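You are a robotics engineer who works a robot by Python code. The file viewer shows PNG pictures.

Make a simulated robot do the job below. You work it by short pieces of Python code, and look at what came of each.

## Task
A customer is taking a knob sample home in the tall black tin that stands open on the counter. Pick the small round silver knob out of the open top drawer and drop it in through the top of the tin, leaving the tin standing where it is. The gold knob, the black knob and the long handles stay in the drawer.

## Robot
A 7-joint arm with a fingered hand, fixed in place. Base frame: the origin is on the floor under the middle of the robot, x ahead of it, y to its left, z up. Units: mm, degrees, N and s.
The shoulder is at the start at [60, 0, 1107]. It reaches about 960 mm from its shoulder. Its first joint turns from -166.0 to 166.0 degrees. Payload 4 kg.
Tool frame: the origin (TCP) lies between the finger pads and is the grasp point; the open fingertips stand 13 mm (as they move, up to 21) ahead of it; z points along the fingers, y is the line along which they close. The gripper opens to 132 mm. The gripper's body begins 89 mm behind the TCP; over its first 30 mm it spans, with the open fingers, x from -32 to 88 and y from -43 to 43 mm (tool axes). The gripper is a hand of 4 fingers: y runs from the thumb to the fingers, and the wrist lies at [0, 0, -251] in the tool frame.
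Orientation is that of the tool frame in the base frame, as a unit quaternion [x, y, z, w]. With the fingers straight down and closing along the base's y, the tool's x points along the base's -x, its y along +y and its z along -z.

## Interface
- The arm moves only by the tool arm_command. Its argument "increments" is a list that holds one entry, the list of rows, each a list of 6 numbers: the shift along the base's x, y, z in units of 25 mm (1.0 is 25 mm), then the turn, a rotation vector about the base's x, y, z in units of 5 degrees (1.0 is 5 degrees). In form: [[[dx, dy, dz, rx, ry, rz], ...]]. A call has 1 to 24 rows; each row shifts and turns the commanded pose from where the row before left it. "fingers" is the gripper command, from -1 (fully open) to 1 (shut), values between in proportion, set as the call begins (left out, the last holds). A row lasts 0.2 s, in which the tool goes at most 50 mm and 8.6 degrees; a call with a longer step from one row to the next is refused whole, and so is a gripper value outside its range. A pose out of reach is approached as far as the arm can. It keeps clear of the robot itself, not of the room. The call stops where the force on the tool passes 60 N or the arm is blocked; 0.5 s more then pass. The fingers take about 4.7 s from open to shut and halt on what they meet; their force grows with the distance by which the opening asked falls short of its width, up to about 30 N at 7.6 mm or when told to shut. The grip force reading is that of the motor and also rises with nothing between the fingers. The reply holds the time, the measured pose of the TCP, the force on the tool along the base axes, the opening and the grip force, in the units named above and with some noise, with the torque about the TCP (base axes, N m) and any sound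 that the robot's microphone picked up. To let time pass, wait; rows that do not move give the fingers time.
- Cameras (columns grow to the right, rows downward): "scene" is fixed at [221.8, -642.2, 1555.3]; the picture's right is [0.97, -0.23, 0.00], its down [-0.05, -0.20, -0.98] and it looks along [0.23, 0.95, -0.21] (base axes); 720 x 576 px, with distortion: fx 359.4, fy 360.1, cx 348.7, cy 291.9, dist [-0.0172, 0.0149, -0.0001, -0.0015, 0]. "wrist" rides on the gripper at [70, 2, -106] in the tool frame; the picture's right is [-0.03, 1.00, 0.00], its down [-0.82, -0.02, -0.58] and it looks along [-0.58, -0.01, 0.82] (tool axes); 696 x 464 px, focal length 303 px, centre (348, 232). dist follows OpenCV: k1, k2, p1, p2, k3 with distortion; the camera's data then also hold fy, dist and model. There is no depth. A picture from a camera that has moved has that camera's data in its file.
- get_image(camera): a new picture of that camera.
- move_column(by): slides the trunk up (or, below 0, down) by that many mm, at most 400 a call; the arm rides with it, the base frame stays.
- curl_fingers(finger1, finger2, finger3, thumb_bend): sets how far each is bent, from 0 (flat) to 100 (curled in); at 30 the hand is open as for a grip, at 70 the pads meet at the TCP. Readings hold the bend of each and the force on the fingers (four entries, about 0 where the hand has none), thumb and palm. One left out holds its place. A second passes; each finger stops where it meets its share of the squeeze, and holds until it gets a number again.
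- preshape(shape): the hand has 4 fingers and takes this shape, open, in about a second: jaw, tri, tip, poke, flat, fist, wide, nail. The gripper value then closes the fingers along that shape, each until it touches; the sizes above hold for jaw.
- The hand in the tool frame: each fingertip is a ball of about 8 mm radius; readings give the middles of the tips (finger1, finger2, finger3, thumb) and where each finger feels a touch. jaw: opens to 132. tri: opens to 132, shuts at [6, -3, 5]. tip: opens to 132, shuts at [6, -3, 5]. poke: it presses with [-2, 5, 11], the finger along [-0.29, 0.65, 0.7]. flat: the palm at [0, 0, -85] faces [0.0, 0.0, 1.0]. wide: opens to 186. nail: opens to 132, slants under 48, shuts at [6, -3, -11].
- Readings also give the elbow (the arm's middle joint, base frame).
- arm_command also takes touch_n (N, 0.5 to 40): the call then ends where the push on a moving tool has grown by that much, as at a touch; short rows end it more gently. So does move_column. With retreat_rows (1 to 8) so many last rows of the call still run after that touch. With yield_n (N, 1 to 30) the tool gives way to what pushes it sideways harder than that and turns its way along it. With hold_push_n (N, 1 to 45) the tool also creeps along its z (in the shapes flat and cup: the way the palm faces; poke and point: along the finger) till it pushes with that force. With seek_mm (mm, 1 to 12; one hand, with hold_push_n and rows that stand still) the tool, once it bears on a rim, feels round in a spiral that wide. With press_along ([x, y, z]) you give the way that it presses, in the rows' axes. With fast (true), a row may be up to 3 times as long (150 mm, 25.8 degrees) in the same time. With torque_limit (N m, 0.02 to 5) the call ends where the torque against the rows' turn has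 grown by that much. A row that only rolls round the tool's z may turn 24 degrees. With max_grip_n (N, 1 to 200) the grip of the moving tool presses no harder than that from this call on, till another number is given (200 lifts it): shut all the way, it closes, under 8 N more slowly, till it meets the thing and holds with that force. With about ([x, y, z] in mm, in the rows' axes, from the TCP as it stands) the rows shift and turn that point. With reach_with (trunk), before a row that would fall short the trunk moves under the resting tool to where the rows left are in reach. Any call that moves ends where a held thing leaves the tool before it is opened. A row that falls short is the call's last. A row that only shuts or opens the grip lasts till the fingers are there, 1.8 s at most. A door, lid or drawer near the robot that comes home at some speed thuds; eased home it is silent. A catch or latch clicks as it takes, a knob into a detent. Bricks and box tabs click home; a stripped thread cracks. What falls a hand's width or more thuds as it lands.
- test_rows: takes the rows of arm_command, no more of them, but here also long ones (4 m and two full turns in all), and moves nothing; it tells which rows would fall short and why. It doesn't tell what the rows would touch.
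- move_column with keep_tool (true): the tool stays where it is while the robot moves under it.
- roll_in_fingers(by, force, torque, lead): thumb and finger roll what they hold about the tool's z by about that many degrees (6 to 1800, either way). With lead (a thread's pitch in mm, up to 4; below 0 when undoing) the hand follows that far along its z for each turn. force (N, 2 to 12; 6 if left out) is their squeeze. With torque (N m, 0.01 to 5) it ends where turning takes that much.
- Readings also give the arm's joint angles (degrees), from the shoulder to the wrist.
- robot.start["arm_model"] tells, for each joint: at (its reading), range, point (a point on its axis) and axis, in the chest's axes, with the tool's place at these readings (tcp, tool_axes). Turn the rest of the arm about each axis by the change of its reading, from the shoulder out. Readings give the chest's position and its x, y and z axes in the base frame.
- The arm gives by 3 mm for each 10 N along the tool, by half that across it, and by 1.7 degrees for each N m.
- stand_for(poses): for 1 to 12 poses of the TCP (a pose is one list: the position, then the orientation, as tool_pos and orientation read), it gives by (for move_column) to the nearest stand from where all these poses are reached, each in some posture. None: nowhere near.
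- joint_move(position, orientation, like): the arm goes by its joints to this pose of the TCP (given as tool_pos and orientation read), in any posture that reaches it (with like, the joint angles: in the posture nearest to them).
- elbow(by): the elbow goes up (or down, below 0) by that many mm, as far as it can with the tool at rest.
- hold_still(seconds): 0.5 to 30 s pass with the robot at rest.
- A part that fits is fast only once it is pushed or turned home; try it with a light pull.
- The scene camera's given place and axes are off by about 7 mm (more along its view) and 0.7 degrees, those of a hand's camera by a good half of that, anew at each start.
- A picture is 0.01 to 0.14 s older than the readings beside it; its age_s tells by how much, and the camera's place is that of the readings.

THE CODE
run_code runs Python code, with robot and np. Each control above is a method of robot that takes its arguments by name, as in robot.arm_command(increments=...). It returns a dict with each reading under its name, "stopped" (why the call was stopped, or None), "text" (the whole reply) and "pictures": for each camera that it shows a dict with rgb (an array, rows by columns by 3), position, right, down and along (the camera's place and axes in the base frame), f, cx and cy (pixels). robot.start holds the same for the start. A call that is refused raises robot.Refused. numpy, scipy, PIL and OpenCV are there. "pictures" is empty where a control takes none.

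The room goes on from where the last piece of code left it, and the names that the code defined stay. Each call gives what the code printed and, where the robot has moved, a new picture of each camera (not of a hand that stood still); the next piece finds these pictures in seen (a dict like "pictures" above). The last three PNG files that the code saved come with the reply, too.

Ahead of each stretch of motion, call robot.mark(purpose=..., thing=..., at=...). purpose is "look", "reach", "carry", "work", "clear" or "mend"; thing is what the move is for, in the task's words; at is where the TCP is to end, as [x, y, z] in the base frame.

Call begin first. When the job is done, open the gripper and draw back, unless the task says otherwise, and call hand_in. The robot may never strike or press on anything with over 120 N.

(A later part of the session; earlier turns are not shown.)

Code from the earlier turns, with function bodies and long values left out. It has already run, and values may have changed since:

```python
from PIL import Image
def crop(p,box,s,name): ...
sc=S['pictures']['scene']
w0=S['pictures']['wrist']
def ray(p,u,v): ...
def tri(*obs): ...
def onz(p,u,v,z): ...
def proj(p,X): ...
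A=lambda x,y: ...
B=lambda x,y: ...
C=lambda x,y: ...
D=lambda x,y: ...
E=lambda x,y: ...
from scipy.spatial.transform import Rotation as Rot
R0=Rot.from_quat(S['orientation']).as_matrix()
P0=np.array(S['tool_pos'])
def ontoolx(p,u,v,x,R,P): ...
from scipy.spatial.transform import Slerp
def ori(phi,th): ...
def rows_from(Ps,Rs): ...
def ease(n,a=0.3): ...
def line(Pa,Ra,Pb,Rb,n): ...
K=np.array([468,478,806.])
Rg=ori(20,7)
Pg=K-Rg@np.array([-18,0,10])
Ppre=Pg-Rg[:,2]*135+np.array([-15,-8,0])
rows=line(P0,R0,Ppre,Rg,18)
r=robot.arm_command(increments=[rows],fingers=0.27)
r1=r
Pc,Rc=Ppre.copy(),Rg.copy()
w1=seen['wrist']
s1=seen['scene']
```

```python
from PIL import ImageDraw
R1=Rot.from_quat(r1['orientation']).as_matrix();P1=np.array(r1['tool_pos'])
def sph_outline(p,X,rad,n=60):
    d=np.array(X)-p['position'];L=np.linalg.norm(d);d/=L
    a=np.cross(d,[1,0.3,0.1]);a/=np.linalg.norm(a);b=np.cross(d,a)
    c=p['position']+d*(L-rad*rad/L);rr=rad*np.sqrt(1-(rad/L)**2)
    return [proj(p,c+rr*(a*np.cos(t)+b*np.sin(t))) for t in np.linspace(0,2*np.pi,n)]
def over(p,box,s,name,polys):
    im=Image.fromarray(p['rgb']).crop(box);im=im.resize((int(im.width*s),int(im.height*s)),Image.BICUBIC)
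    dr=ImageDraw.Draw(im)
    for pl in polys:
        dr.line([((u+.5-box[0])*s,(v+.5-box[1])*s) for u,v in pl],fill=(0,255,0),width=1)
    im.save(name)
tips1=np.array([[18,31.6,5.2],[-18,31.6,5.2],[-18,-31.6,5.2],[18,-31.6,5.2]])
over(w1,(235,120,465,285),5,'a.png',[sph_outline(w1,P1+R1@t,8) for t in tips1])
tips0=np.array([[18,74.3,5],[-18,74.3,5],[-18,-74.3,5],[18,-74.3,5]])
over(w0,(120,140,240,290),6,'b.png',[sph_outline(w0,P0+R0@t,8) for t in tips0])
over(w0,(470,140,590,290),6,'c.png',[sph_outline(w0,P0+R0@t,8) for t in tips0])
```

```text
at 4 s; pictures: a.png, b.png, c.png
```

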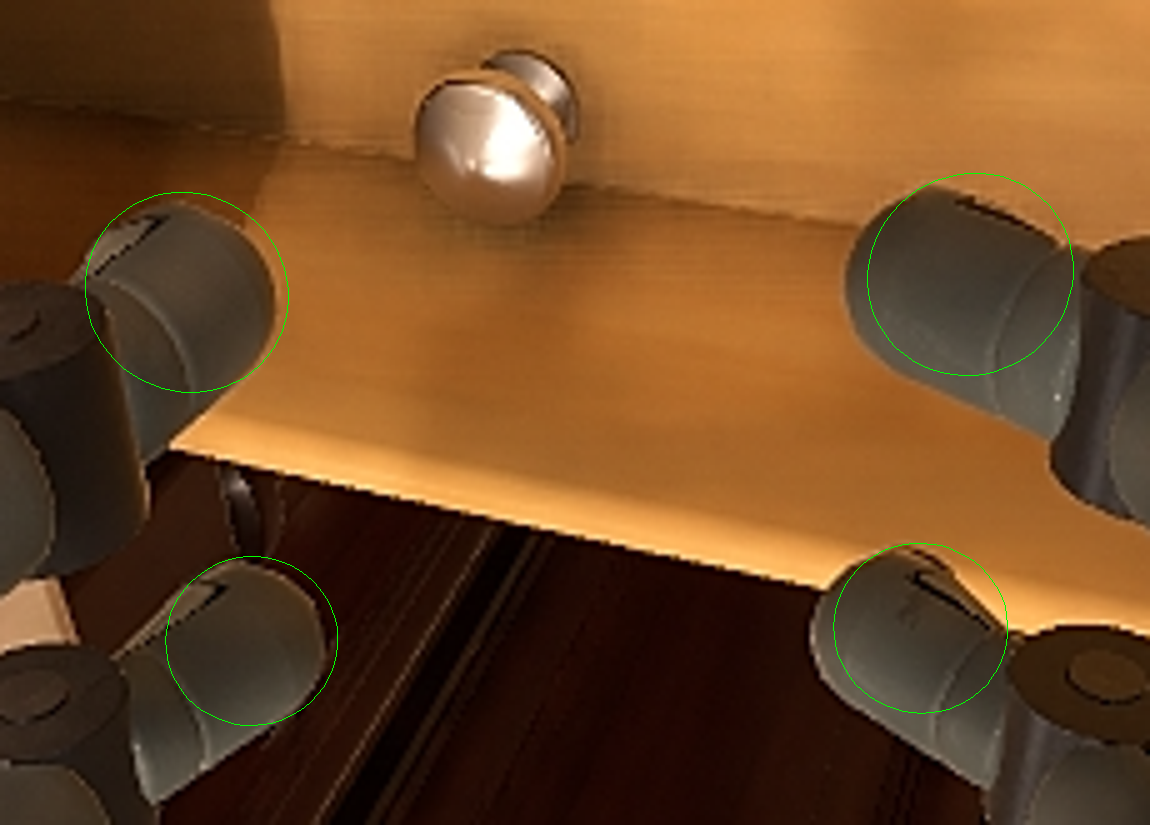

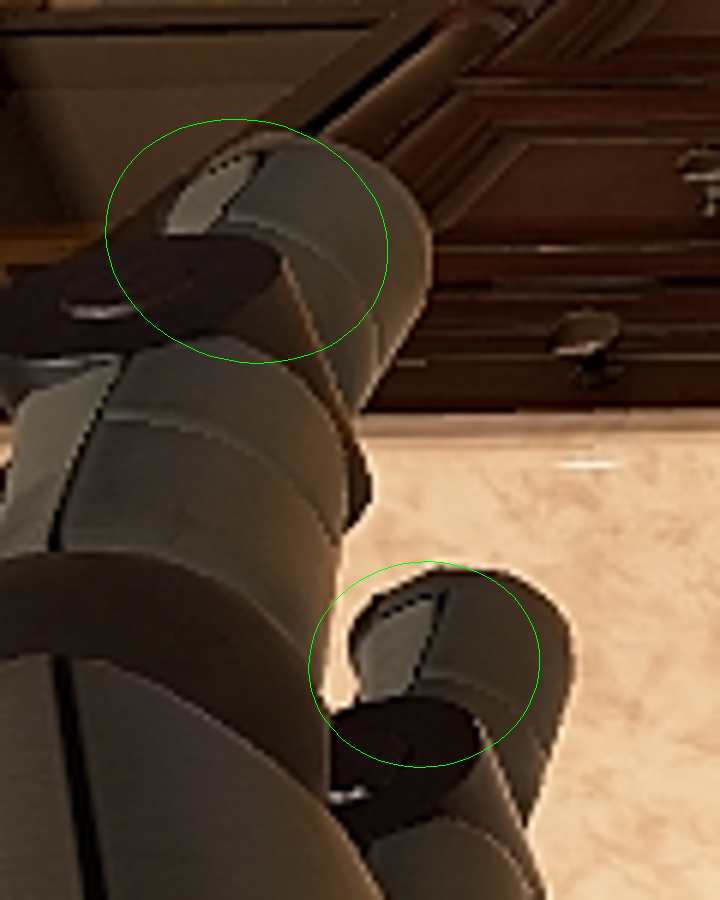

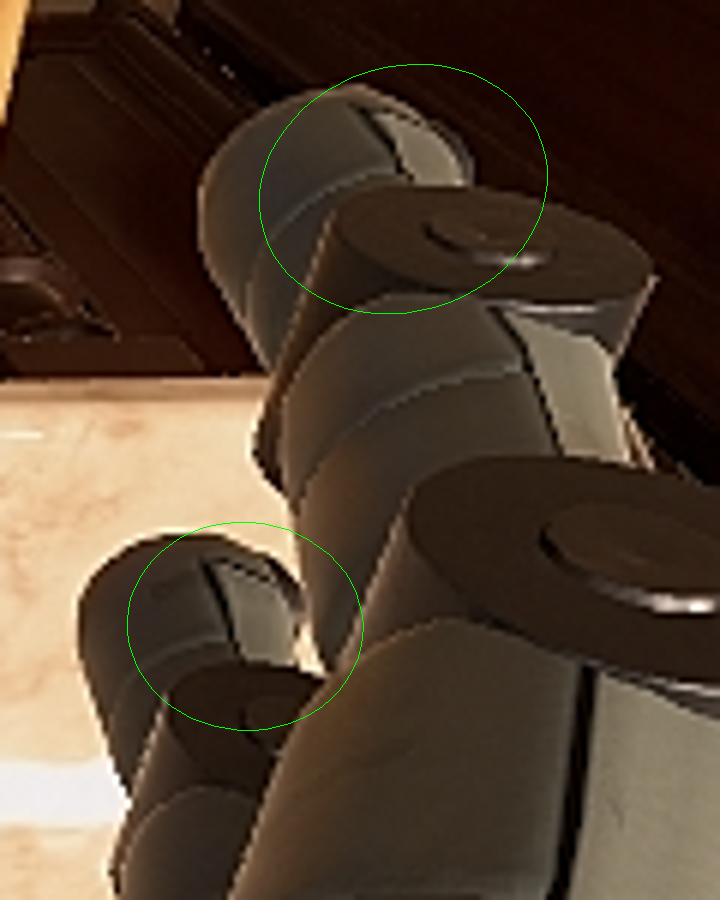

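```python
from scipy.optimize import least_squares
g=robot.get_image(camera='wrist'); print(g['text'])
w1b=g['pictures']['wrist']
over(w1b,(235,120,465,285),5,'a.png',[sph_outline(w1b,P1+R1@t,8) for t in tips1])
cams={'sc':(sc,None,None),'w0':(w0,R0,P0),'w1':(w1,R1,P1)}
def px(name,x0,y0,s): return lambda x,y:(name,x0+x/s-.5,y0+y/s-.5)
a_=px('sc',250,380,6);b_=px('w0',270,30,4);c_=px('sc',380,300,5);d_=px('w0',240,240,5);e_=px('w0',420,145,14)
f_=px('w1',170,0,4);g_=px('w1',430,0,3);h_=px('w1',235,120,5);i_=px('w0',120,140,6);j_=px('w0',470,140,6);k_=px('sc',210,150,7);l_=px('sc',270,340,8);m_=px('sc',320,400,18)
pts={
'silver':[m_(382,570),e_(345,352),h_(490,147)],
'gold':[a_(197,411),b_(676,197),g_(506,388)],
'gp1':[a_(367,465),b_(571,357),g_(167,152)],
'gp2':[b_(567,408),g_(49,149)],
'sp1':[a_(486,445),b_(559,465),f_(921,183)],
'sp2':[b_(557,511),f_(785,185)],
'bp1':[a_(597,429),b_(548,564),f_(627,163)],
'bp2':[b_(549,603),f_(507,176)],
'flc':[a_(138,217),b_(880,157),g_(566,853)],
'dk':[a_(78,515),b_(488,60)],
'frontL':[a_(122,157),b_(980,152),g_(528,1024)],
't1':[c_(210,186),d_(490,660)],'t2':[c_(180,142),d_(706,680)],'t3':[c_(325,135),d_(660,802)],'t4':[c_(362,178),d_(455,785)],'tb':[c_(186,648),d_(505,103)],
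'l1':[c_(376,750),d_(262,203)],'l2':[c_(512,722),d_(283,308)],'l3':[c_(616,835),d_(115,312)],'l4':[c_(472,866),d_(88,207)],
}
known=[(P1+R1@tips1[0],h_(945,283),1.5),(P1+R1@tips1[1],h_(895,631),1.5),(P1+R1@tips1[2],h_(243,643),1.5),(P1+R1@tips1[3],h_(178,298),1.5),
(P0+R0@tips0[0],j_(336,204),2.5),(P0+R0@tips0[1],j_(191,634),2.5),(P0+R0@tips0[2],i_(462,667),2.5),(P0+R0@tips0[3],i_(298,254),2.5),
(P0+R0@tips0[3],k_(317,963),.8),(P0+R0@tips0[2],k_(431,956),.8),(P1+R1@tips1[3],l_(497,479),.8),(P1+R1@tips1[0],l_(356,535),.8)]
def adj(name,q):
    p,R,P=cams[name];p=dict(p)
    if R is None: dp=q[0:3];dR=Rot.from_rotvec(q[3:6],degrees=True).as_matrix()
    else: dp=R@q[6:9];dR=Rot.from_rotvec(R@q[9:12],degrees=True).as_matrix()
    if R is not None:
        i=[n for n in cams if n!='sc'].index(name);e=q[12+6*i:18+6*i]
        if len(e)==6: dp=dp+e[:3];dR=Rot.from_rotvec(e[3:],degrees=True).as_matrix()@dR
    p['position']=p['position']+dp
    for k in('right','down','along'):p[k]=dR@p[k]
    return p
def solve():
    names=list(pts);nq=12+6*(len(cams)-1)
    X0=np.concatenate([tri(*[(cams[o[0]][0],o[1],o[2]) for o in pts[n]])[0] for n in names])
    def res(v):
        q=v[:nq];X=v[nq:].reshape(-1,3);cc={n:adj(n,q) for n in cams}
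        out=[q/np.r_[[6]*3,[.6]*3,[3]*3,[.35]*3,([.4]*3+[.1]*3)*(len(cams)-1)]]
        for n,x in zip(names,X):
            for c,u,vv in pts[n]: out.append((proj(cc[c],x)-[u,vv])/.6)
        for x,(c,u,vv),s in known: out.append((proj(cc[c],x)-[u,vv])/s)
        zz=np.array([X[names.index(n),2] for n in('gp1','gp2','sp1','sp2','bp1','bp2')]);out.append((zz-zz.mean())/.7)
        return np.concatenate(out)
    s=least_squares(res,np.r_[np.zeros(nq),X0],loss='soft_l1')
    q=s.x[:nq];X=dict(zip(names,s.x[nq:].reshape(-1,3)))
    sd=np.sqrt(np.diag(np.linalg.inv(s.jac.T@s.jac)))
    print('cost',s.cost,'q',q.round(2))
    for i,n in enumerate(names):print(n,X[n].round(1),sd[nq+3*i:nq+3*i+3].round(1))
    return q,X,{n:adj(n,q) for n in cams}
q,X,cc=solve()
for x,(c,u,vv),s in known: print((proj(cc[c],x)-[u,vv]).round(1))
```

```text
taken
cost 12.381447907356886 q [-2.06 -4.8   1.55 -0.75  0.02 -1.02  2.28  0.81 -3.3  -0.12  0.08 -0.13
 -0.2  -0.13  0.13 -0.02 -0.    0.02 -0.11  0.16 -0.11 -0.01  0.04 -0.01]
silver [485.7 495.9 764.1] [2.  2.5 4.3]
gold [269.9 448.1 766.8] [1.  1.2 2.4]
gp1 [360.1 404.4 746.9] [0.8 1.  2.6]
gp2 [389.6 404.8 747. ] [0.9 1.  2.7]
sp1 [426.8 403.4 747. ] [1.  1.  2.7]
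sp2 [456.2 404.8 747. ] [1.2 1.1 2.7]
bp1 [492.6 401.9 747. ] [1.5 1.1 2.7]
bp2 [522.5 405.3 747. ] [1.8 1.2 2.7]
flc [242.4 520.8 848.9] [1.  1.4 1.6]
dk [202.4 338.2 796.2] [1.3 1.7 3.3]
frontL [237.8 557.4 870.4] [1.1 1.6 1.5]
t1 [ 654.3  222.7 1213.4] [3.1 1.9 2.3]
t2 [ 670.4  297.9 1212.9] [3.2 2.1 2.2]
t3 [ 758.4  283.9 1212.5] [3.8 2.4 2.5]
t4 [ 738.6  206.1 1214.6] [3.5 2.3 2.3]
tb [653.7 222.9 921.2] [2.8 2.1 3.3]
l1 [705.7  95.7 934.4] [3.1 2.2 3.4]
l2 [788.2  96.7 934.1] [3.7 2.5 3.7]
l3 [785.8   5.1 935.5] [3.6 2.5 3.6]
l4 [705.5   5.6 934.6] [3.3 2.3 3.5]
[-0.9  0.6]
[ 0.2 -0.6]
[ 0.7 -0.6]
[1.2 0.9]
[1.2 0.8]
[ 1.3 -1. ]
[-3.7 -0.7]
[-4.   0.1]
[-0.3 -0.2]
[-0.3 -0. ]
[ 0.3 -0. ]
[0.3 1.1]
at 4 s; pictures: a.png
```

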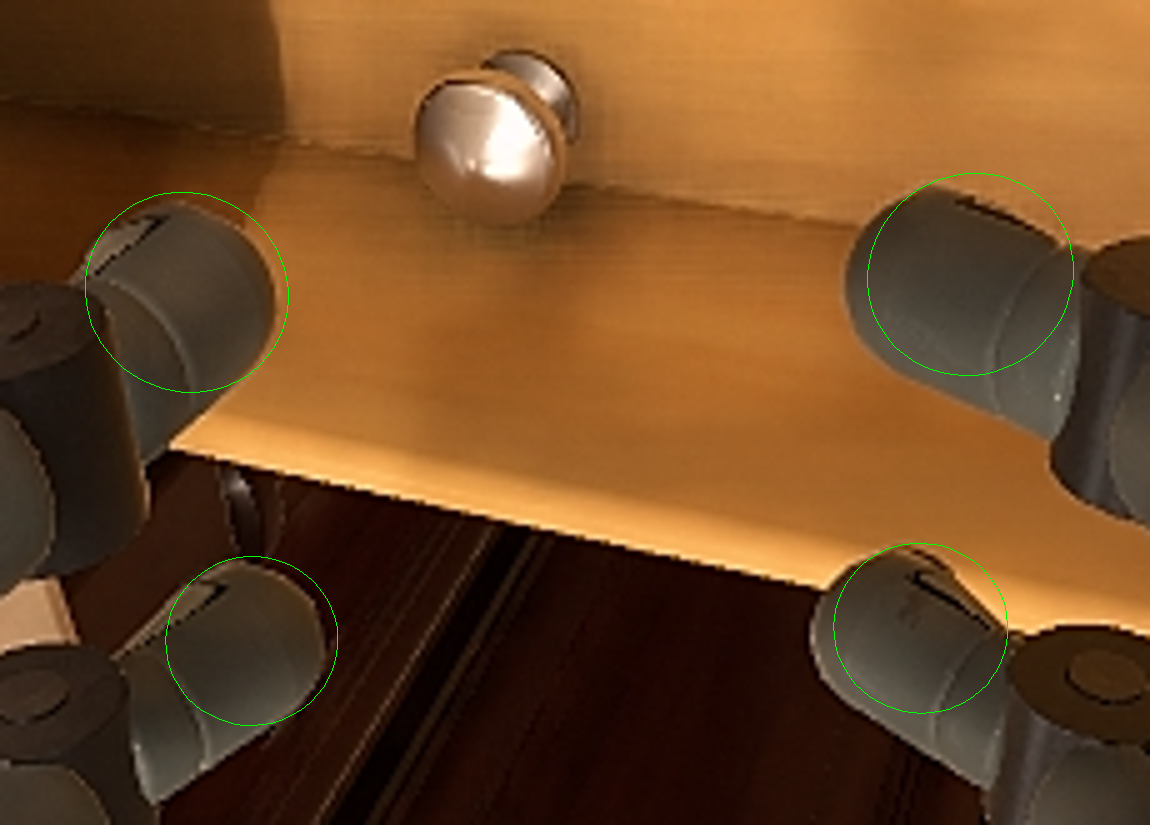

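```python
for n in ('silver','gold','gp1','gp2','sp1','sp2','bp1','bp2','flc','frontL'):
    print(n,tri(*[(cams[o[0]][0],o[1],o[2]) for o in pts[n] if o[0]!='sc']))
U=lambda o:(cc[o[0]],o[1],o[2])
def plane(o1,o2):
    o,d1=ray(*U(o1));_,d2=ray(*U(o2));n=np.cross(d1,d2);n/=np.linalg.norm(n);return n,n@o
def edge(pls,ax,val):
    A_=[p[0] for p in pls]+[np.eye(3)[ax]*10];b=[p[1] for p in pls]+[val*10]
    x=np.linalg.lstsq(np.array(A_),np.array(b),rcond=None)[0];return x.round(1)
pc0=plane(b_(0,711),b_(940,692));pc1=plane(f_(0,20),f_(228,705));pcs=plane(l_(562,350),l_(868,955))
for y in (400,500): print('counter silhouette',edge([pc0,pc1],1,y),edge([pc0,pcs],1,y),edge([pc1,pcs],1,y))
for z in (885,900,920): print(z,onz(*U(f_(228,705)),z),onz(*U(f_(0,20)),z),onz(*U(b_(780,695)),z),onz(*U(l_(562,350)),z),onz(*U(l_(660,530)),z))
zf=745
print('wall foot',onz(*U(f_(300,562)),zf),onz(*U(f_(900,655)),zf),onz(*U(g_(448,570)),zf),onz(*U(e_(425,200)),zf))
print('wall top outer',onz(*U(f_(420,842)),849),onz(*U(f_(900,946)),849),onz(*U(e_(585,740)),849),'inner',onz(*U(e_(530,740)),849))
print('foot',onz(*U(h_(520,108)),zf+2),onz(*U(h_(520,50)),zf+2),onz(*U(h_(579,108)),zf+2))
for z in (760,764,768,772): print('head',onz(*U(h_(490,147)),z),np.linalg.norm(onz(*U(h_(490,147)),z)-cc['w1']['position'])*30.6/302.7*np.cos(np.radians(15.5)))
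# finger joints in tool frame
for nm,(u,v) in {'f1 mid':(548,226),'f1 dist':(475,176),'th dist':(233,186)}.items():
    print(nm,ontoolx(cc['w1'],u,v,28,R1,P1))
print(ontoolx(cc['w1'],456,255,-8.5,R1,P1),ontoolx(cc['w1'],241,259,-8.5,R1,P1))
```

```text
silver (array([476.3, 483.7, 790.1]), [0.0, 0.0])
gold (array([274. , 447.2, 768.7]), [2.3, 2.3])
gp1 (array([363. , 404.2, 744.8]), [3.3, 3.3])
gp2 (array([391.9, 403.7, 749.9]), [3.2, 3.2])
sp1 (array([430.4, 403.8, 741.3]), [3.3, 3.3])
sp2 (array([458. , 403.8, 748.7]), [3.2, 3.2])
bp1 (array([595.6, 444. , 519.2]), [1.9, 1.9])
bp2 (array([542. , 411.5, 712.1]), [3.0, 3.0])
flc (array([246.9, 519. , 849.7]), [1.6, 1.6])
frontL (array([242.9, 554.7, 871.6]), [1.0, 1.0])
counter silhouette [516.9 400.  885.5] [504.8 400.  906.1] [511.8 400.  890.6]
counter silhouette [516.4 500.  886.3] [502.3 500.  910.4] [510.5 500.  892.2]
885 [517.6 463.9 885. ] [517.3 364.9 885. ] [517.  517.1 885. ] [512.9 632.3 885. ] [516.9 457.4 885. ]
900 [502.5 452.6 900. ] [502.3 363.6 900. ] [508.3 510.7 900. ] [506.4 603.7 900. ] [510.3 432.7 900. ]
920 [482.5 437.5 920. ] [482.2 361.8 920. ] [496.6 502.  920. ] [497.7 565.7 920. ] [501.4 399.8 920. ]
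wall foot [611.1 510.8 745. ] [423.2 512.5 745. ] [252.  511.7 745. ] [463.8 512.6 745. ]
wall top outer [510.8 519.6 849. ] [398.4 520.3 849. ] [521.2 521.5 849. ] inner [521.  511.9 849. ]
foot [485.6 494.8 747. ] [485.  481.9 747. ] [472.1 493.  747. ]
head [487.6 498.  760. ] 32.37319041608453
head [485.8 495.9 764. ] 31.89950374914694
head [484.1 493.7 768. ] 31.425022903260427
head [482.4 491.6 772. ] 30.954830051665834
f1 mid [ 28.   52.  -46.7]
f1 dist [ 28.   43.8 -16.3]
th dist [ 28.  -37.5 -19.9]
[ -8.5  44.7 -14.2] [ -8.5 -44.8 -14.1]
at 4 s; pictures: none, as the robot has not moved
```

```python
crop(w1,(305,120,365,175),16,'a.png')
crop(w1,(560,90,640,165),12,'b.png')
def hand_pts(half=31.6):
    P_=[]
    for sx in(18,-18):
        for sy in(1,-1):
            J=np.array([[sx,32*sy,-88],[sx,(55-(31.6-half)*.45)*sy,-43],[sx,(45-(31.6-half)*.8)*sy,-15],[sx,half*sy,5]])
            for k,rad in enumerate((10.5,9.5,8.5)):
                for t in np.linspace(0,1,8): P_.append(np.r_[J[k]+(J[k+1]-J[k])*t,8 if (k==2 and t>.6) else rad])
    for z in np.linspace(-89,-138,8):
        for x in np.linspace(-35,35,5):
            for y in np.linspace(-43,43,5): P_.append([x,y,z,0])
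    for z in(-104,-138):
        for y in(-28,28):
            for x in (-57,-46): P_.append([x,y,z,0])
    for z in np.linspace(-150,-251,8):P_.append([0,0,z,42])
    P_.append([75,2,-112,22])
    return np.array(P_)
boxes={'counter':([515,-500,882],[1200,640,921]),'rail':([538,-500,856],[1200,640,885]),'wall':([242,512,740],[700,521,849]),'floor':([242,150,700],[700,521,745]),'handles':([355,270,740],[525,406,778])}
def clear(P,R,half=31.6,knob=None):
    H=hand_pts(half);W=P+H[:,:3]@R.T;o={}
    for n,(a,b) in boxes.items():
        d=np.maximum(np.maximum(np.array(a)-W,W-np.array(b)),0);o[n]=round(float((np.linalg.norm(d,axis=1)-H[:,3]).min()),1)
    if knob is not None:o['knob']=round(float((np.linalg.norm(W-knob,axis=1)-H[:,3]-15.8).min()),1)
    return o
K=np.array([485.4,495.4,765.])
for ph,th in((12,4),(14,4),(16,5)):
    Rg=ori(ph,th);Pg=K+[0,0,-1]-Rg@np.array([-18,0,5])
    print(ph,th,Pg.round(1))
    for d in([0,0,0],[-4,-1,15],[-12,-3,30],[-24,-6,45],[-36,-10,65],[-48,-15,90]):
        print('  ',d,clear(Pg+d,Rg,knob=K))
```

```text
12 4 [484.6 477.1 767.7]
   [0, 0, 0] {'counter': 10.5, 'rail': 17.6, 'wall': 6.1, 'floor': 2.0, 'handles': 42.0, 'knob': 7.6}
   [-4, -1, 15] {'counter': 9.9, 'rail': 11.2, 'wall': 9.5, 'floor': 17.0, 'handles': 42.4, 'knob': 10.1}
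   [-12, -3, 30] {'counter': 6.8, 'rail': 10.6, 'wall': 11.5, 'floor': 32.0, 'handles': 43.0, 'knob': 16.6}
   [-24, -6, 45] {'counter': 6.5, 'rail': 21.7, 'wall': 14.5, 'floor': 47.0, 'handles': 44.3, 'knob': 27.6}
   [-36, -10, 65] {'counter': 10.7, 'rail': 33.7, 'wall': 18.5, 'floor': 67.0, 'handles': 52.5, 'knob': 47.7}
   [-48, -15, 90] {'counter': 22.7, 'rail': 49.6, 'wall': 23.6, 'floor': 92.0, 'handles': 69.3, 'knob': 74.4}
14 4 [484.5 477.1 767.7]
   [0, 0, 0] {'counter': 14.3, 'rail': 19.0, 'wall': 6.0, 'floor': 1.0, 'handles': 41.9, 'knob': 7.6}
   [-4, -1, 15] {'counter': 11.9, 'rail': 12.2, 'wall': 9.5, 'floor': 16.0, 'handles': 42.1, 'knob': 10.6}
   [-12, -3, 30] {'counter': 7.9, 'rail': 12.2, 'wall': 11.5, 'floor': 31.0, 'handles': 42.8, 'knob': 17.4}
   [-24, -6, 45] {'counter': 7.2, 'rail': 23.7, 'wall': 14.5, 'floor': 46.0, 'handles': 43.9, 'knob': 28.6}
   [-36, -10, 65] {'counter': 12.7, 'rail': 35.8, 'wall': 18.5, 'floor': 66.0, 'handles': 51.8, 'knob': 48.7}
   [-48, -15, 90] {'counter': 24.7, 'rail': 51.1, 'wall': 23.6, 'floor': 91.0, 'handles': 68.4, 'knob': 75.5}
16 5 [484.4 477.  767.3]
   [0, 0, 0] {'counter': 18.0, 'rail': 20.0, 'wall': 7.5, 'floor': -0.6, 'handles': 40.9, 'knob': 7.5}
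   [-4, -1, 15] {'counter': 13.7, 'rail': 12.7, 'wall': 9.6, 'floor': 14.4, 'handles': 41.6, 'knob': 11.0}
   [-12, -3, 30] {'counter': 9.5, 'rail': 13.9, 'wall': 11.6, 'floor': 29.4, 'handles': 42.5, 'knob': 18.3}
   [-24, -6, 45] {'counter': 7.8, 'rail': 25.6, 'wall': 14.6, 'floor': 44.4, 'handles': 43.3, 'knob': 29.6}
   [-36, -10, 65] {'counter': 14.6, 'rail': 37.6, 'wall': 18.6, 'floor': 64.4, 'handles': 50.7, 'knob': 49.8}
   [-48, -15, 90] {'counter': 26.6, 'rail': 52.3, 'wall': 23.6, 'floor': 89.4, 'handles': 67.0, 'knob': 76.6}
at 4 s; pictures: a.png, b.png
```

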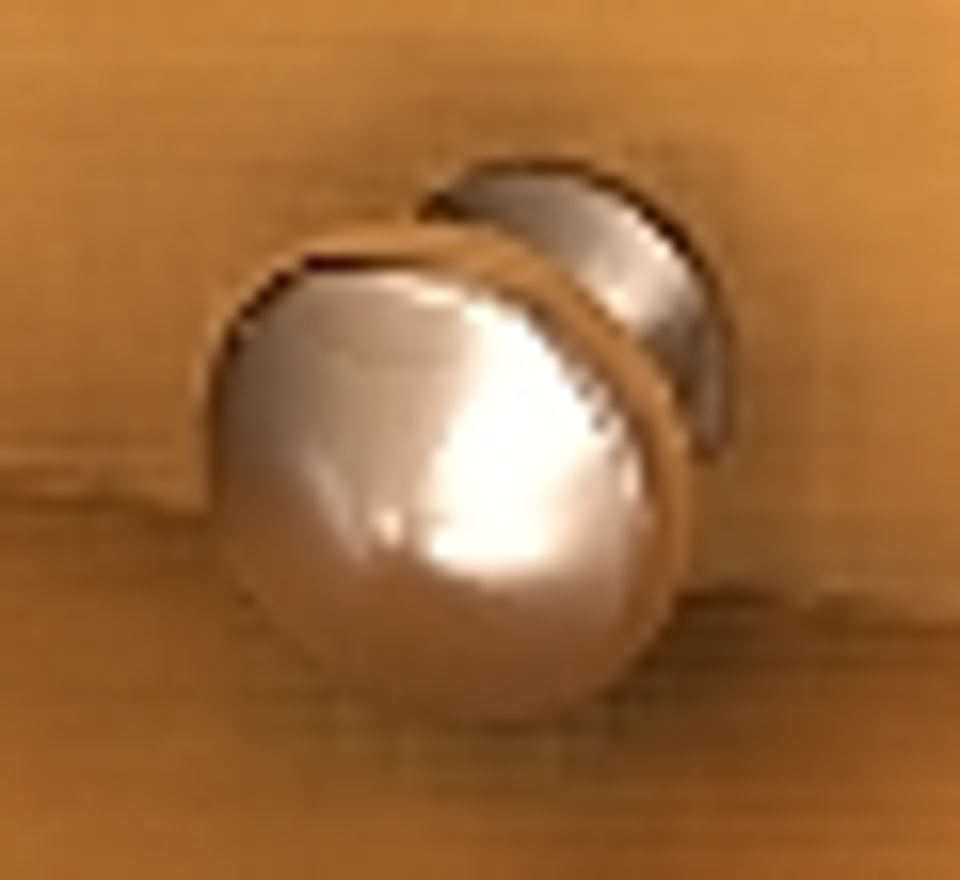

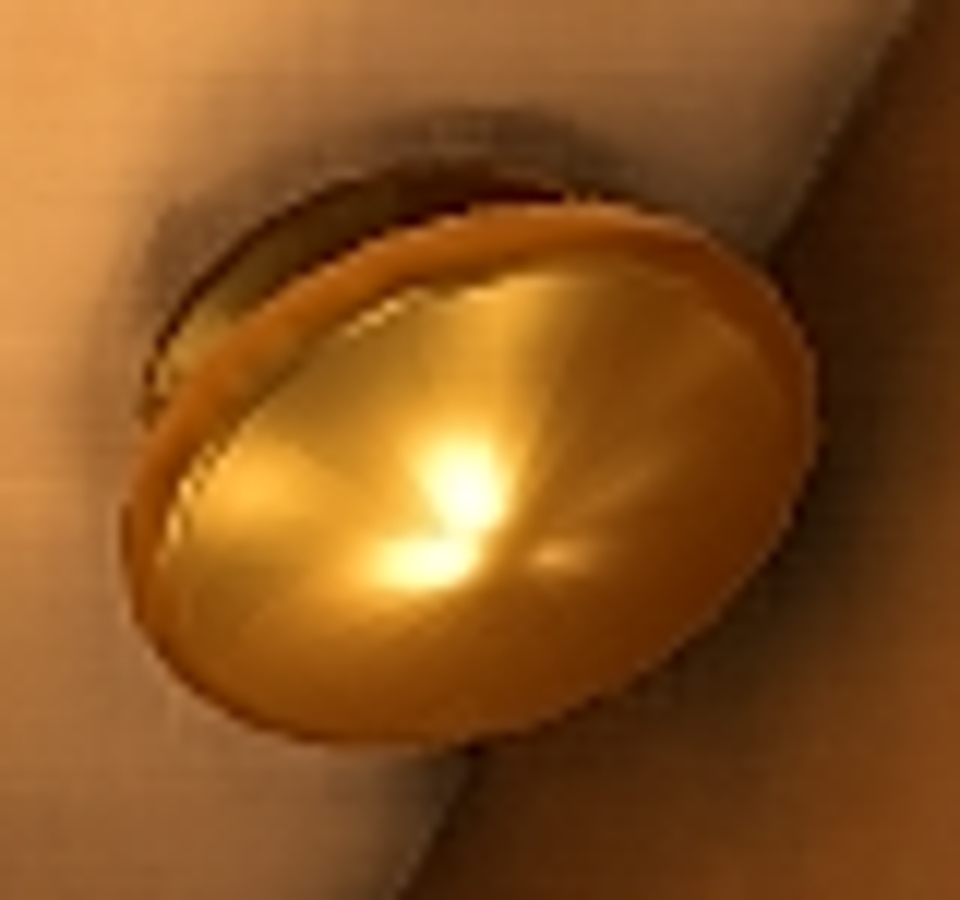

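```python
Rg=ori(13,4);Pg=K-Rg@np.array([-18,0,5])
P2c=Pg+[-30,-7,43]
sl=Slerp([0,1],Rot.from_matrix([Rc,Rg]))
cl=[clear(Pc+(P2c-Pc)*k,sl(k).as_matrix(),knob=K) for k in np.linspace(0,1,21)]
mn={n:min(c[n] for c in cl) for n in cl[0]};print(mn)
assert min(mn.values())>8
r=robot.arm_command(increments=[line(Pc,Rc,P2c,Rg,9)])
print(r['text']);r2=r;Pc,Rc=P2c.copy(),Rg.copy()
```

```text
{'counter': 10.8, 'rail': 28.7, 'wall': 15.5, 'floor': 45.5, 'handles': 42.8, 'knob': 26.8}
t: 6.3
tool_pos: [455.4, 470.5, 811.6]
orientation: [0.705, -0.7, 0.054, -0.105]
force: [-0.6, 0.3, 0.3]
ft_torque: [0.01, 0.0, 0.03]
gripper_width: 47.9
grip_force: 0.1
shape: jaw
bend: [56.0, 56.0, 56.0, 55.0]
finger forces: [0.1, 0.0, 0.1, 0.0, 0.0, 0.0]
fingertips: [[17.6, 31.7, 5.3], [-18.7, 31.1, 5.5], [-18.2, -31.7, 5.3], [17.9, -30.4, 5.0]]
joint angles: [-35.2, 59.2, 28.9, 84.9, -54.0, 39.9, -89.1]
elbow: [322.5, 208.2, 1267.8]
joints allow a turn about the tool's z of: [340.0, -90.0]
trunk travel left (down, up): [-552.0, 38.0]
chest position: [1.5, 0.1, 1106.3]
chest axes: [[1.0, -0.0002, -0.0001], [0.0002, 1.0, -0.0001], [0.0001, 0.0001, 1.0]]
at 6 s; pictures: scene, wrist
```

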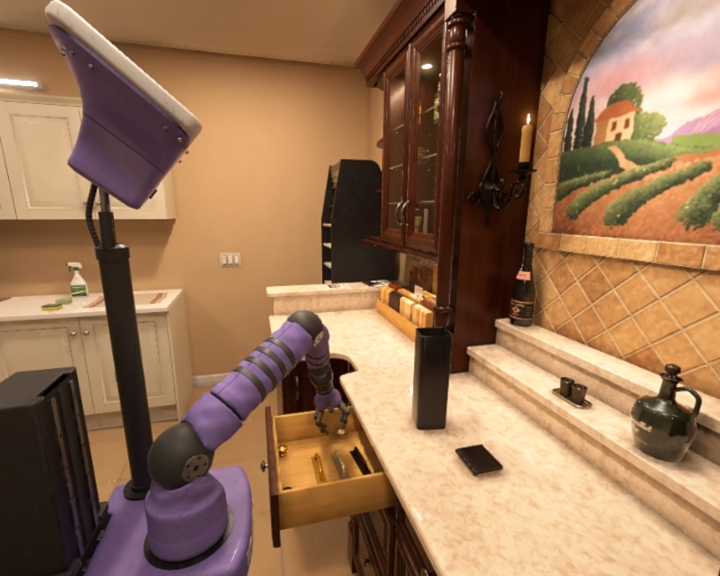

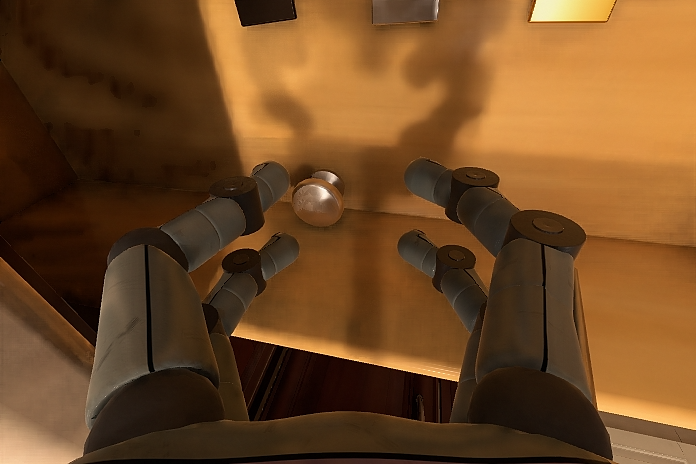

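```python
w2=seen['wrist'];s2=seen['scene']
R2=Rot.from_quat(r2['orientation']).as_matrix();P2=np.array(r2['tool_pos'])
cams['w2']=(w2,R2,P2)
c2=adj('w2',q)
print(proj(c2,K),[ (n,proj(c2,X[n]).round(1)) for n in ('gp1','gp2','sp1','sp2','bp1','bp2')])
def bright(p,gm=.6):
    p=dict(p);p['rgb']=(255*(p['rgb']/255.)**gm).astype(np.uint8);return p
crop(bright(w2,.8),(280,160,360,240),12,'a.png')
im=Image.new('RGB',(1200,520))
im.paste(Image.fromarray(bright(w2)['rgb']).crop((220,0,460,50)).resize((1200,250),Image.BICUBIC),(0,0))
im.paste(Image.fromarray(w2['rgb']).crop((450,0,690,50)).resize((1200,250),Image.BICUBIC),(0,260));im.save('b.png')
over(bright(c2),(0,0,300,464),2.4,'c.png',[[proj(c2,[516,y,885]) for y in np.linspace(440,600,20)],[proj(c2,[x,512,745]) for x in (500,650)],[proj(c2,[x,520.5,849]) for x in (450,600)]])
```

```text
[315.42943506 200.71853621] [('gp1', array([608.6,  17. ])), ('gp2', array([528.1,  18.8])), ('sp1', array([436.8,  15.5])), ('sp2', array([370.3,  19.8])), ('bp1', array([294.4,  12.9])), ('bp2', array([238.8,  22.1]))]
at 6 s; pictures: a.png, b.png, c.png
```

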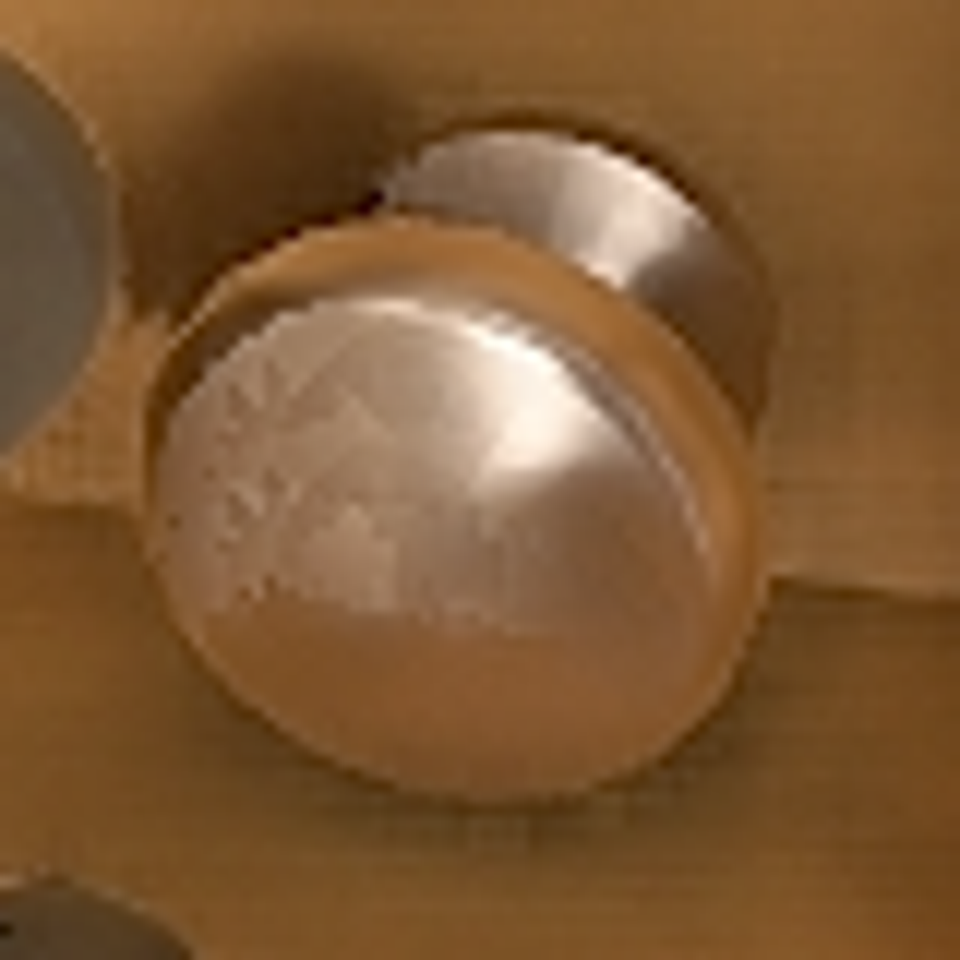

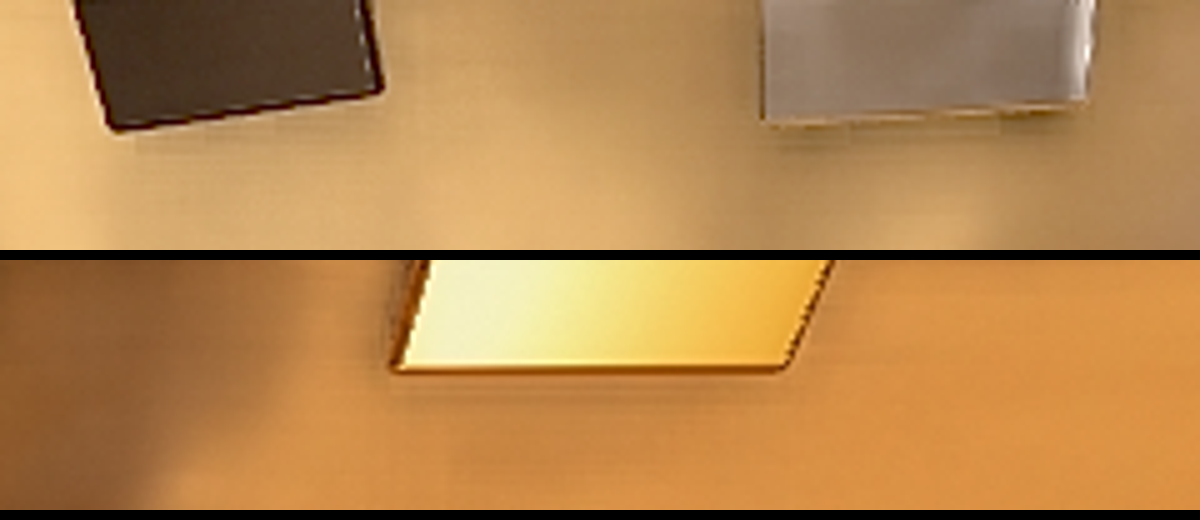

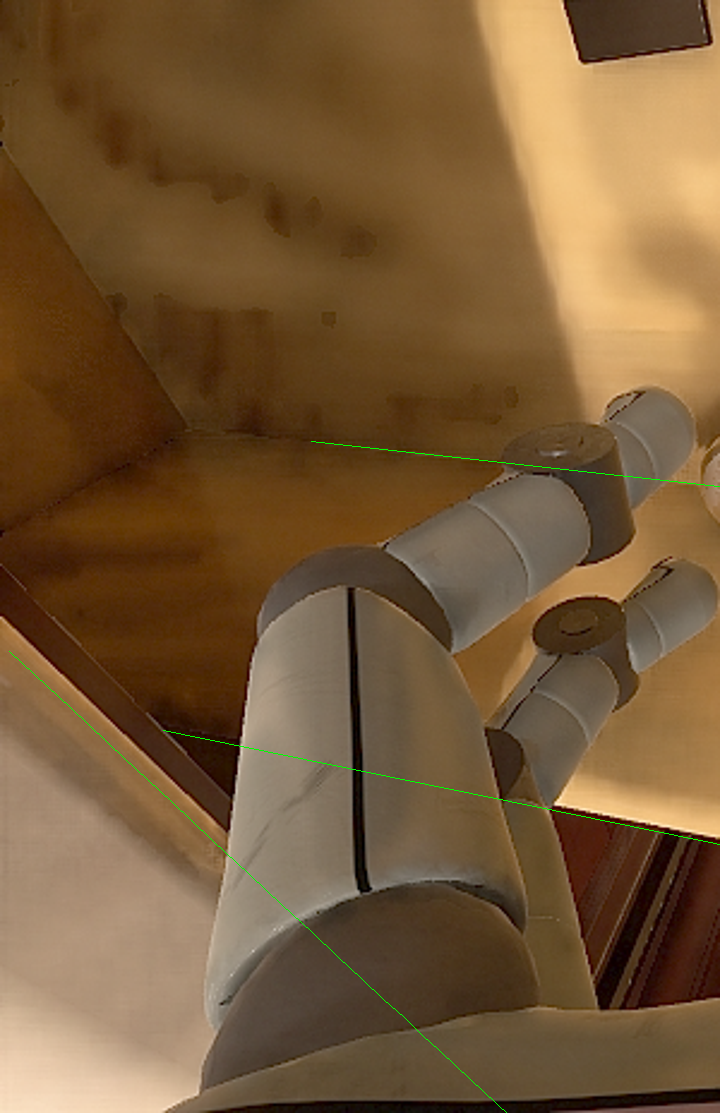

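```python
n_=px('w2',280,160,12);o_=px('w2',220,0,5);p_=px('w2',450,-52,5);q_=px('w2',0,0,2.4);r_=px('w1',305,120,16)
pts['silver']=[m_(382,570),e_(345,352),r_(447,472),n_(455,508)]
for n,o in {'gp1':p_(787,373),'gp2':p_(390,374),'sp1':o_(1088,106),'sp2':o_(762,125),'bp1':o_(385,94),'bp2':o_(110,134)}.items():
    pts[n]=[t for t in pts[n] if t[0]!='w2']+[o]
q,X,cc=solve()
for n in ('silver','gp1','sp1','bp2'):
    print(n,[(o[0],(proj(cc[o[0]],X[n])-o[1:]).round(1)) for o in pts[n]])
K=X['silver'].copy();zf=X['sp1'][2]-1.5
pc0=plane(b_(0,711),b_(940,692));pc1=plane(f_(0,20),f_(228,705));pc2=plane(q_(0,618),q_(225,836));pr=plane(q_(0,563),q_(232,805))
print('counter',edge([pc1,pc2],1,480),edge([pc0,pc2],1,480),'rail',[onz(*U(q_(100,668)),z) for z in (852,858,864)])
print('wall foot',onz(*U(n_(900,596)),zf),onz(*U(n_(50,500)),zf),onz(*U(f_(900,655)),zf))
def circ(p,c,rad):return [proj(p,np.array(c)+rad*np.array([np.cos(t),np.sin(t),0])) for t in np.linspace(0,2*np.pi,60)]
def model(p):return [circ(p,K+[0,0,3],15.3),circ(p,K+[0,0,-3],15.3),circ(p,[K[0],K[1],zf],12.5)]
over(bright(cc['w2'],.8),(280,160,360,240),12,'a.png',model(cc['w2']))
over(cc['w1'],(305,120,365,175),16,'b.png',model(cc['w1']))
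print('knob in tool',R2.T@(K-P2),'offset meas-cmd',P2-Pc)
```

```text
cost 15.507104097326428 q [-1.37 -6.44  1.96 -0.75  0.03 -0.97  2.87  0.29 -3.29 -0.16  0.03 -0.22
 -0.09 -0.1   0.19 -0.03  0.02  0.03 -0.22  0.64 -0.28  0.07  0.09  0.03
  0.15 -0.36  0.07 -0.05 -0.03 -0.03]
silver [485.9 497.3 762.2] [1.3 2.1 3.1]
gold [269.4 448.4 766.2] [1.  1.2 2.3]
gp1 [359.8 405.1 745.3] [0.8 0.8 1.5]
gp2 [389.6 405.2 745.4] [0.7 0.8 1.6]
sp1 [427.  404.4 745.3] [0.7 0.8 1.7]
sp2 [456.3 405.7 745.3] [0.8 0.8 1.7]
bp1 [493.1 403.1 745.3] [1.  0.9 1.7]
bp2 [523.1 406.3 745.3] [1.2 1.  1.7]
flc [241.8 521.1 848.7] [1.  1.4 1.5]
dk [202.1 338.3 795.3] [1.2 1.7 3.1]
frontL [237.1 557.6 870.5] [1.1 1.6 1.5]
t1 [ 655.   223.2 1213.1] [3.  1.9 2.2]
t2 [ 671.1  298.6 1212.5] [3.1 2.1 2.1]
t3 [ 759.4  284.7 1212.1] [3.7 2.4 2.4]
t4 [ 739.6  206.7 1214.2] [3.5 2.3 2.2]
tb [654.5 223.6 920.2] [2.7 2.1 3.1]
l1 [706.8  96.2 933.3] [3.1 2.2 3.2]
l2 [789.5  97.3 933. ] [3.6 2.5 3.5]
l3 [787.2   5.5 934.4] [3.6 2.5 3.4]
l4 [706.7   6.  933.5] [3.3 2.3 3.4]
silver [('sc', array([0.2, 0.1])), ('w0', array([-0.1,  0.1])), ('w1', array([ 0.4, -0.1])), ('w2', array([-0.2,  0.1]))]
gp1 [('sc', array([0.1, 0. ])), ('w0', array([0.3, 0.2])), ('w1', array([0.1, 0.1])), ('w2', array([-0. , -0.1]))]
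sp1 [('sc', array([-0.2,  0.3])), ('w0', array([0.3, 0.4])), ('w1', array([-0. ,  0.2])), ('w2', array([ 0. , -0.1]))]
bp2 [('w0', array([0.1, 0.3])), ('w1', array([0.1, 0. ])), ('w2', array([-0., -0.]))]
counter [519.4 480.  883. ] [517.5 480.  883.7] rail [array([593.6, 494.6, 852. ]), array([577.7, 484.5, 858. ]), array([561.8, 474.5, 864. ])]
wall foot [465.8 512.8 743.8] [518.7 512.7 743.8] [423.1 513.7 743.8]
knob in tool [-22.75567436 -18.64658345  56.73912216] offset meas-cmd [ 0.84690667  0.39824895 -0.06835581]
at 6 s; pictures: a.png, b.png
```

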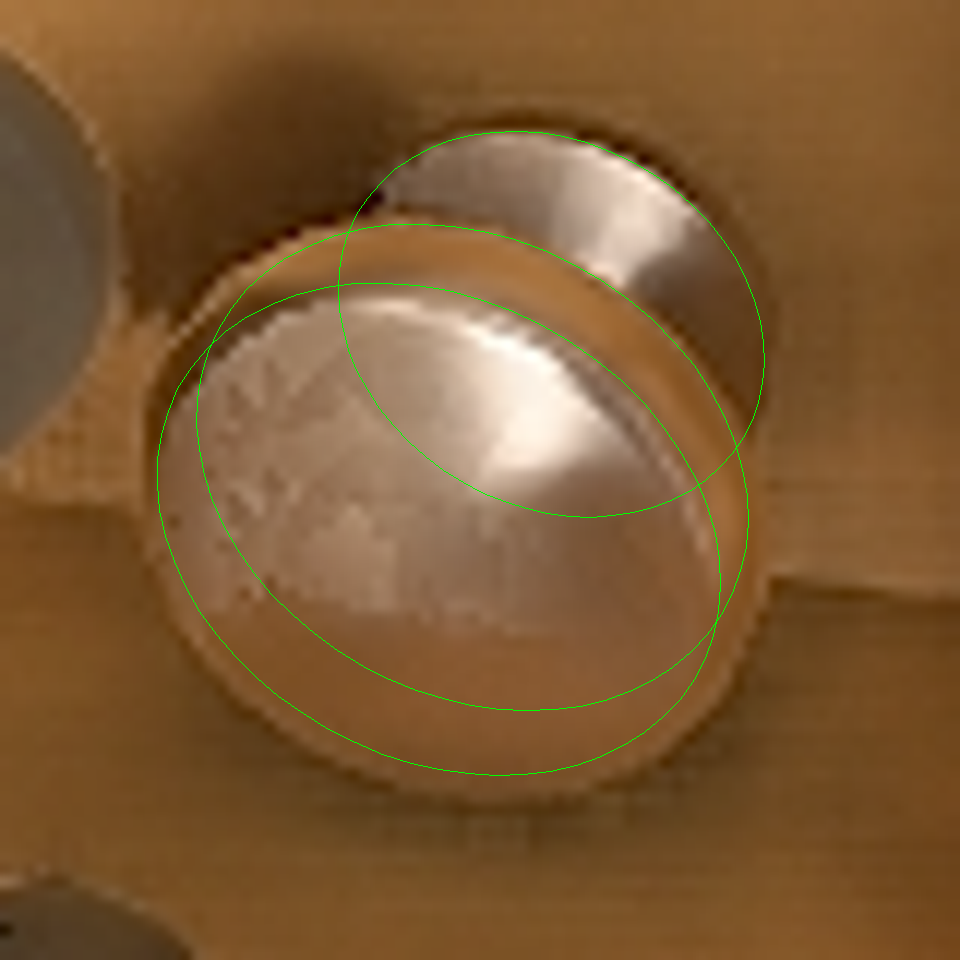

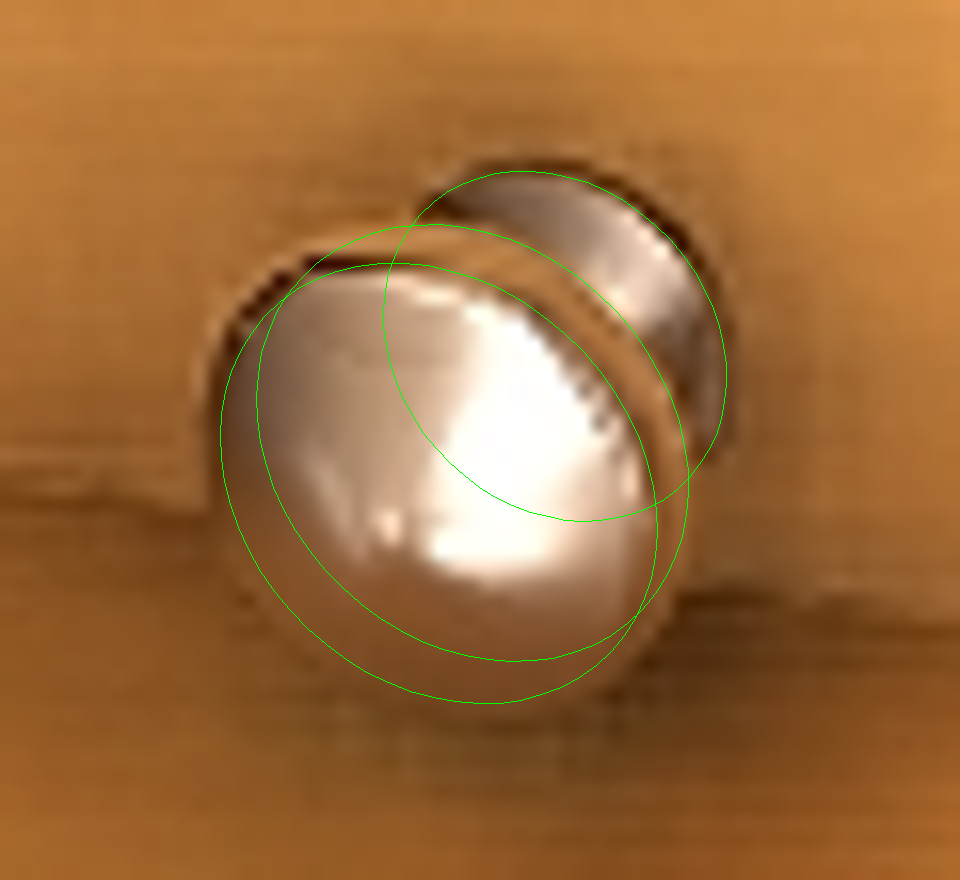

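```python
K=np.array([484.8,494.9,765.7])
boxes['counter']=([517,-500,882],[1200,640,921]);boxes['floor']=([242,150,700],[700,521,744])
Rg=ori(11,4);Pg=K+[-0.7,0,-1.7]-Rg@np.array([-18.3,0,5.3])
def bez(Ps,k):
    Ps=[np.array(p,float) for p in Ps]
    while len(Ps)>1:Ps=[a+(b-a)*k for a,b in zip(Ps,Ps[1:])]
    return Ps[0]
sl=Slerp([0,1],Rot.from_matrix([Rc,Rg]))
ss=np.linspace(0,1,13)
Ps=[bez([Pc,Pg+[-3,-1,20],Pg],k) for k in ss];Rs=[sl(k).as_matrix() for k in ss]
cl=[clear(a,b,knob=K) for a,b in zip(Ps,Rs)]
mn={n:min(c[n] for c in cl) for n in cl[0]};print(mn,Pg)
assert min(mn.values())>2.5
r=robot.arm_command(increments=[rows_from(Ps,Rs)],touch_n=4)
print(r['text']);r3=r;Pc,Rc=Pg.copy(),Rg.copy()
```

```text
{'counter': 11.8, 'rail': 12.0, 'wall': 6.9, 'floor': 3.8, 'handles': 41.3, 'knob': 6.8} [483.33020838 476.28001174 767.96023457]
t: 9.1
tool_pos: [484.5, 476.7, 768.2]
orientation: [0.706, -0.701, 0.044, -0.092]
force: [0.5, -0.1, 0.4]
ft_torque: [-0.02, 0.02, -0.01]
gripper_width: 47.9
grip_force: 0.1
shape: jaw
bend: [56.0, 56.0, 56.0, 55.0]
finger forces: [0.1, 0.0, 0.1, 0.1, 0.1, 0.0]
fingertips: [[17.6, 31.7, 5.3], [-18.7, 31.1, 5.5], [-18.2, -31.7, 5.3], [17.9, -30.4, 5.0]]
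joint angles: [-34.0, 67.5, 29.4, 75.3, -53.0, 41.2, -95.3]
elbow: [342.2, 214.4, 1218.8]
joints allow a turn about the tool's z of: [330.0, -80.0]
trunk travel left (down, up): [-552.0, 38.0]
chest position: [1.6, 0.2, 1106.3]
chest axes: [[1.0, -0.0002, -0.0002], [0.0002, 1.0, -0.0001], [0.0002, 0.0001, 1.0]]
at 9 s; pictures: scene, wrist
```

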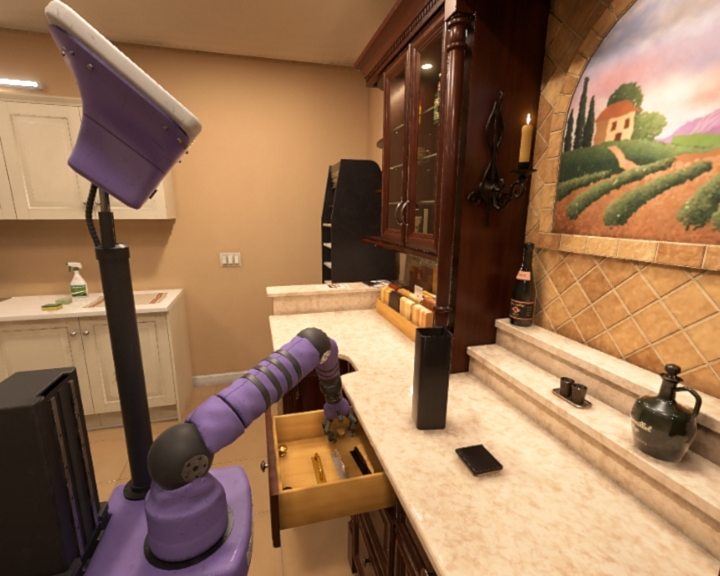

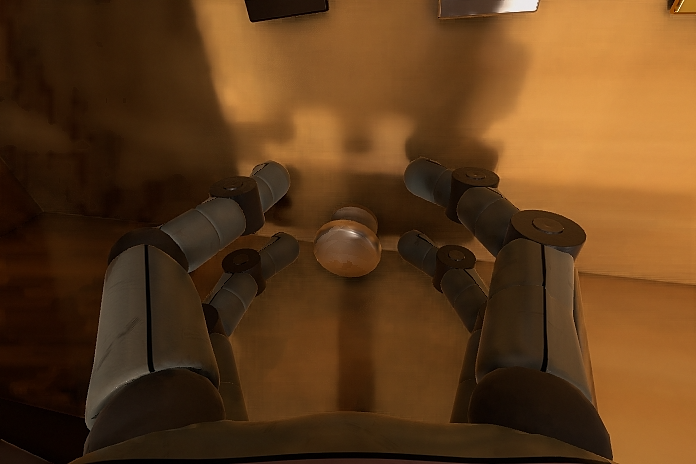

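```python
w3=seen['wrist'];R3=Rot.from_quat(r3['orientation']).as_matrix();P3=np.array(r3['tool_pos'])
cams['w3']=(w3,R3,P3);c3=adj('w3',q)
def model(p):return [circ(p,K+[0,0,3],16),circ(p,K+[0,0,-3],16),circ(p,[K[0],K[1],zf],12.5)]
over(bright(c3,.7),(260,180,440,300),6,'a.png',model(c3)+[sph_outline(c3,P3+R3@t,8) for t in tips1])
print(R3.T@(K-P3))
```

```text
[-17.98645391   0.17519628   3.74656936]
at 9 s; pictures: a.png
```

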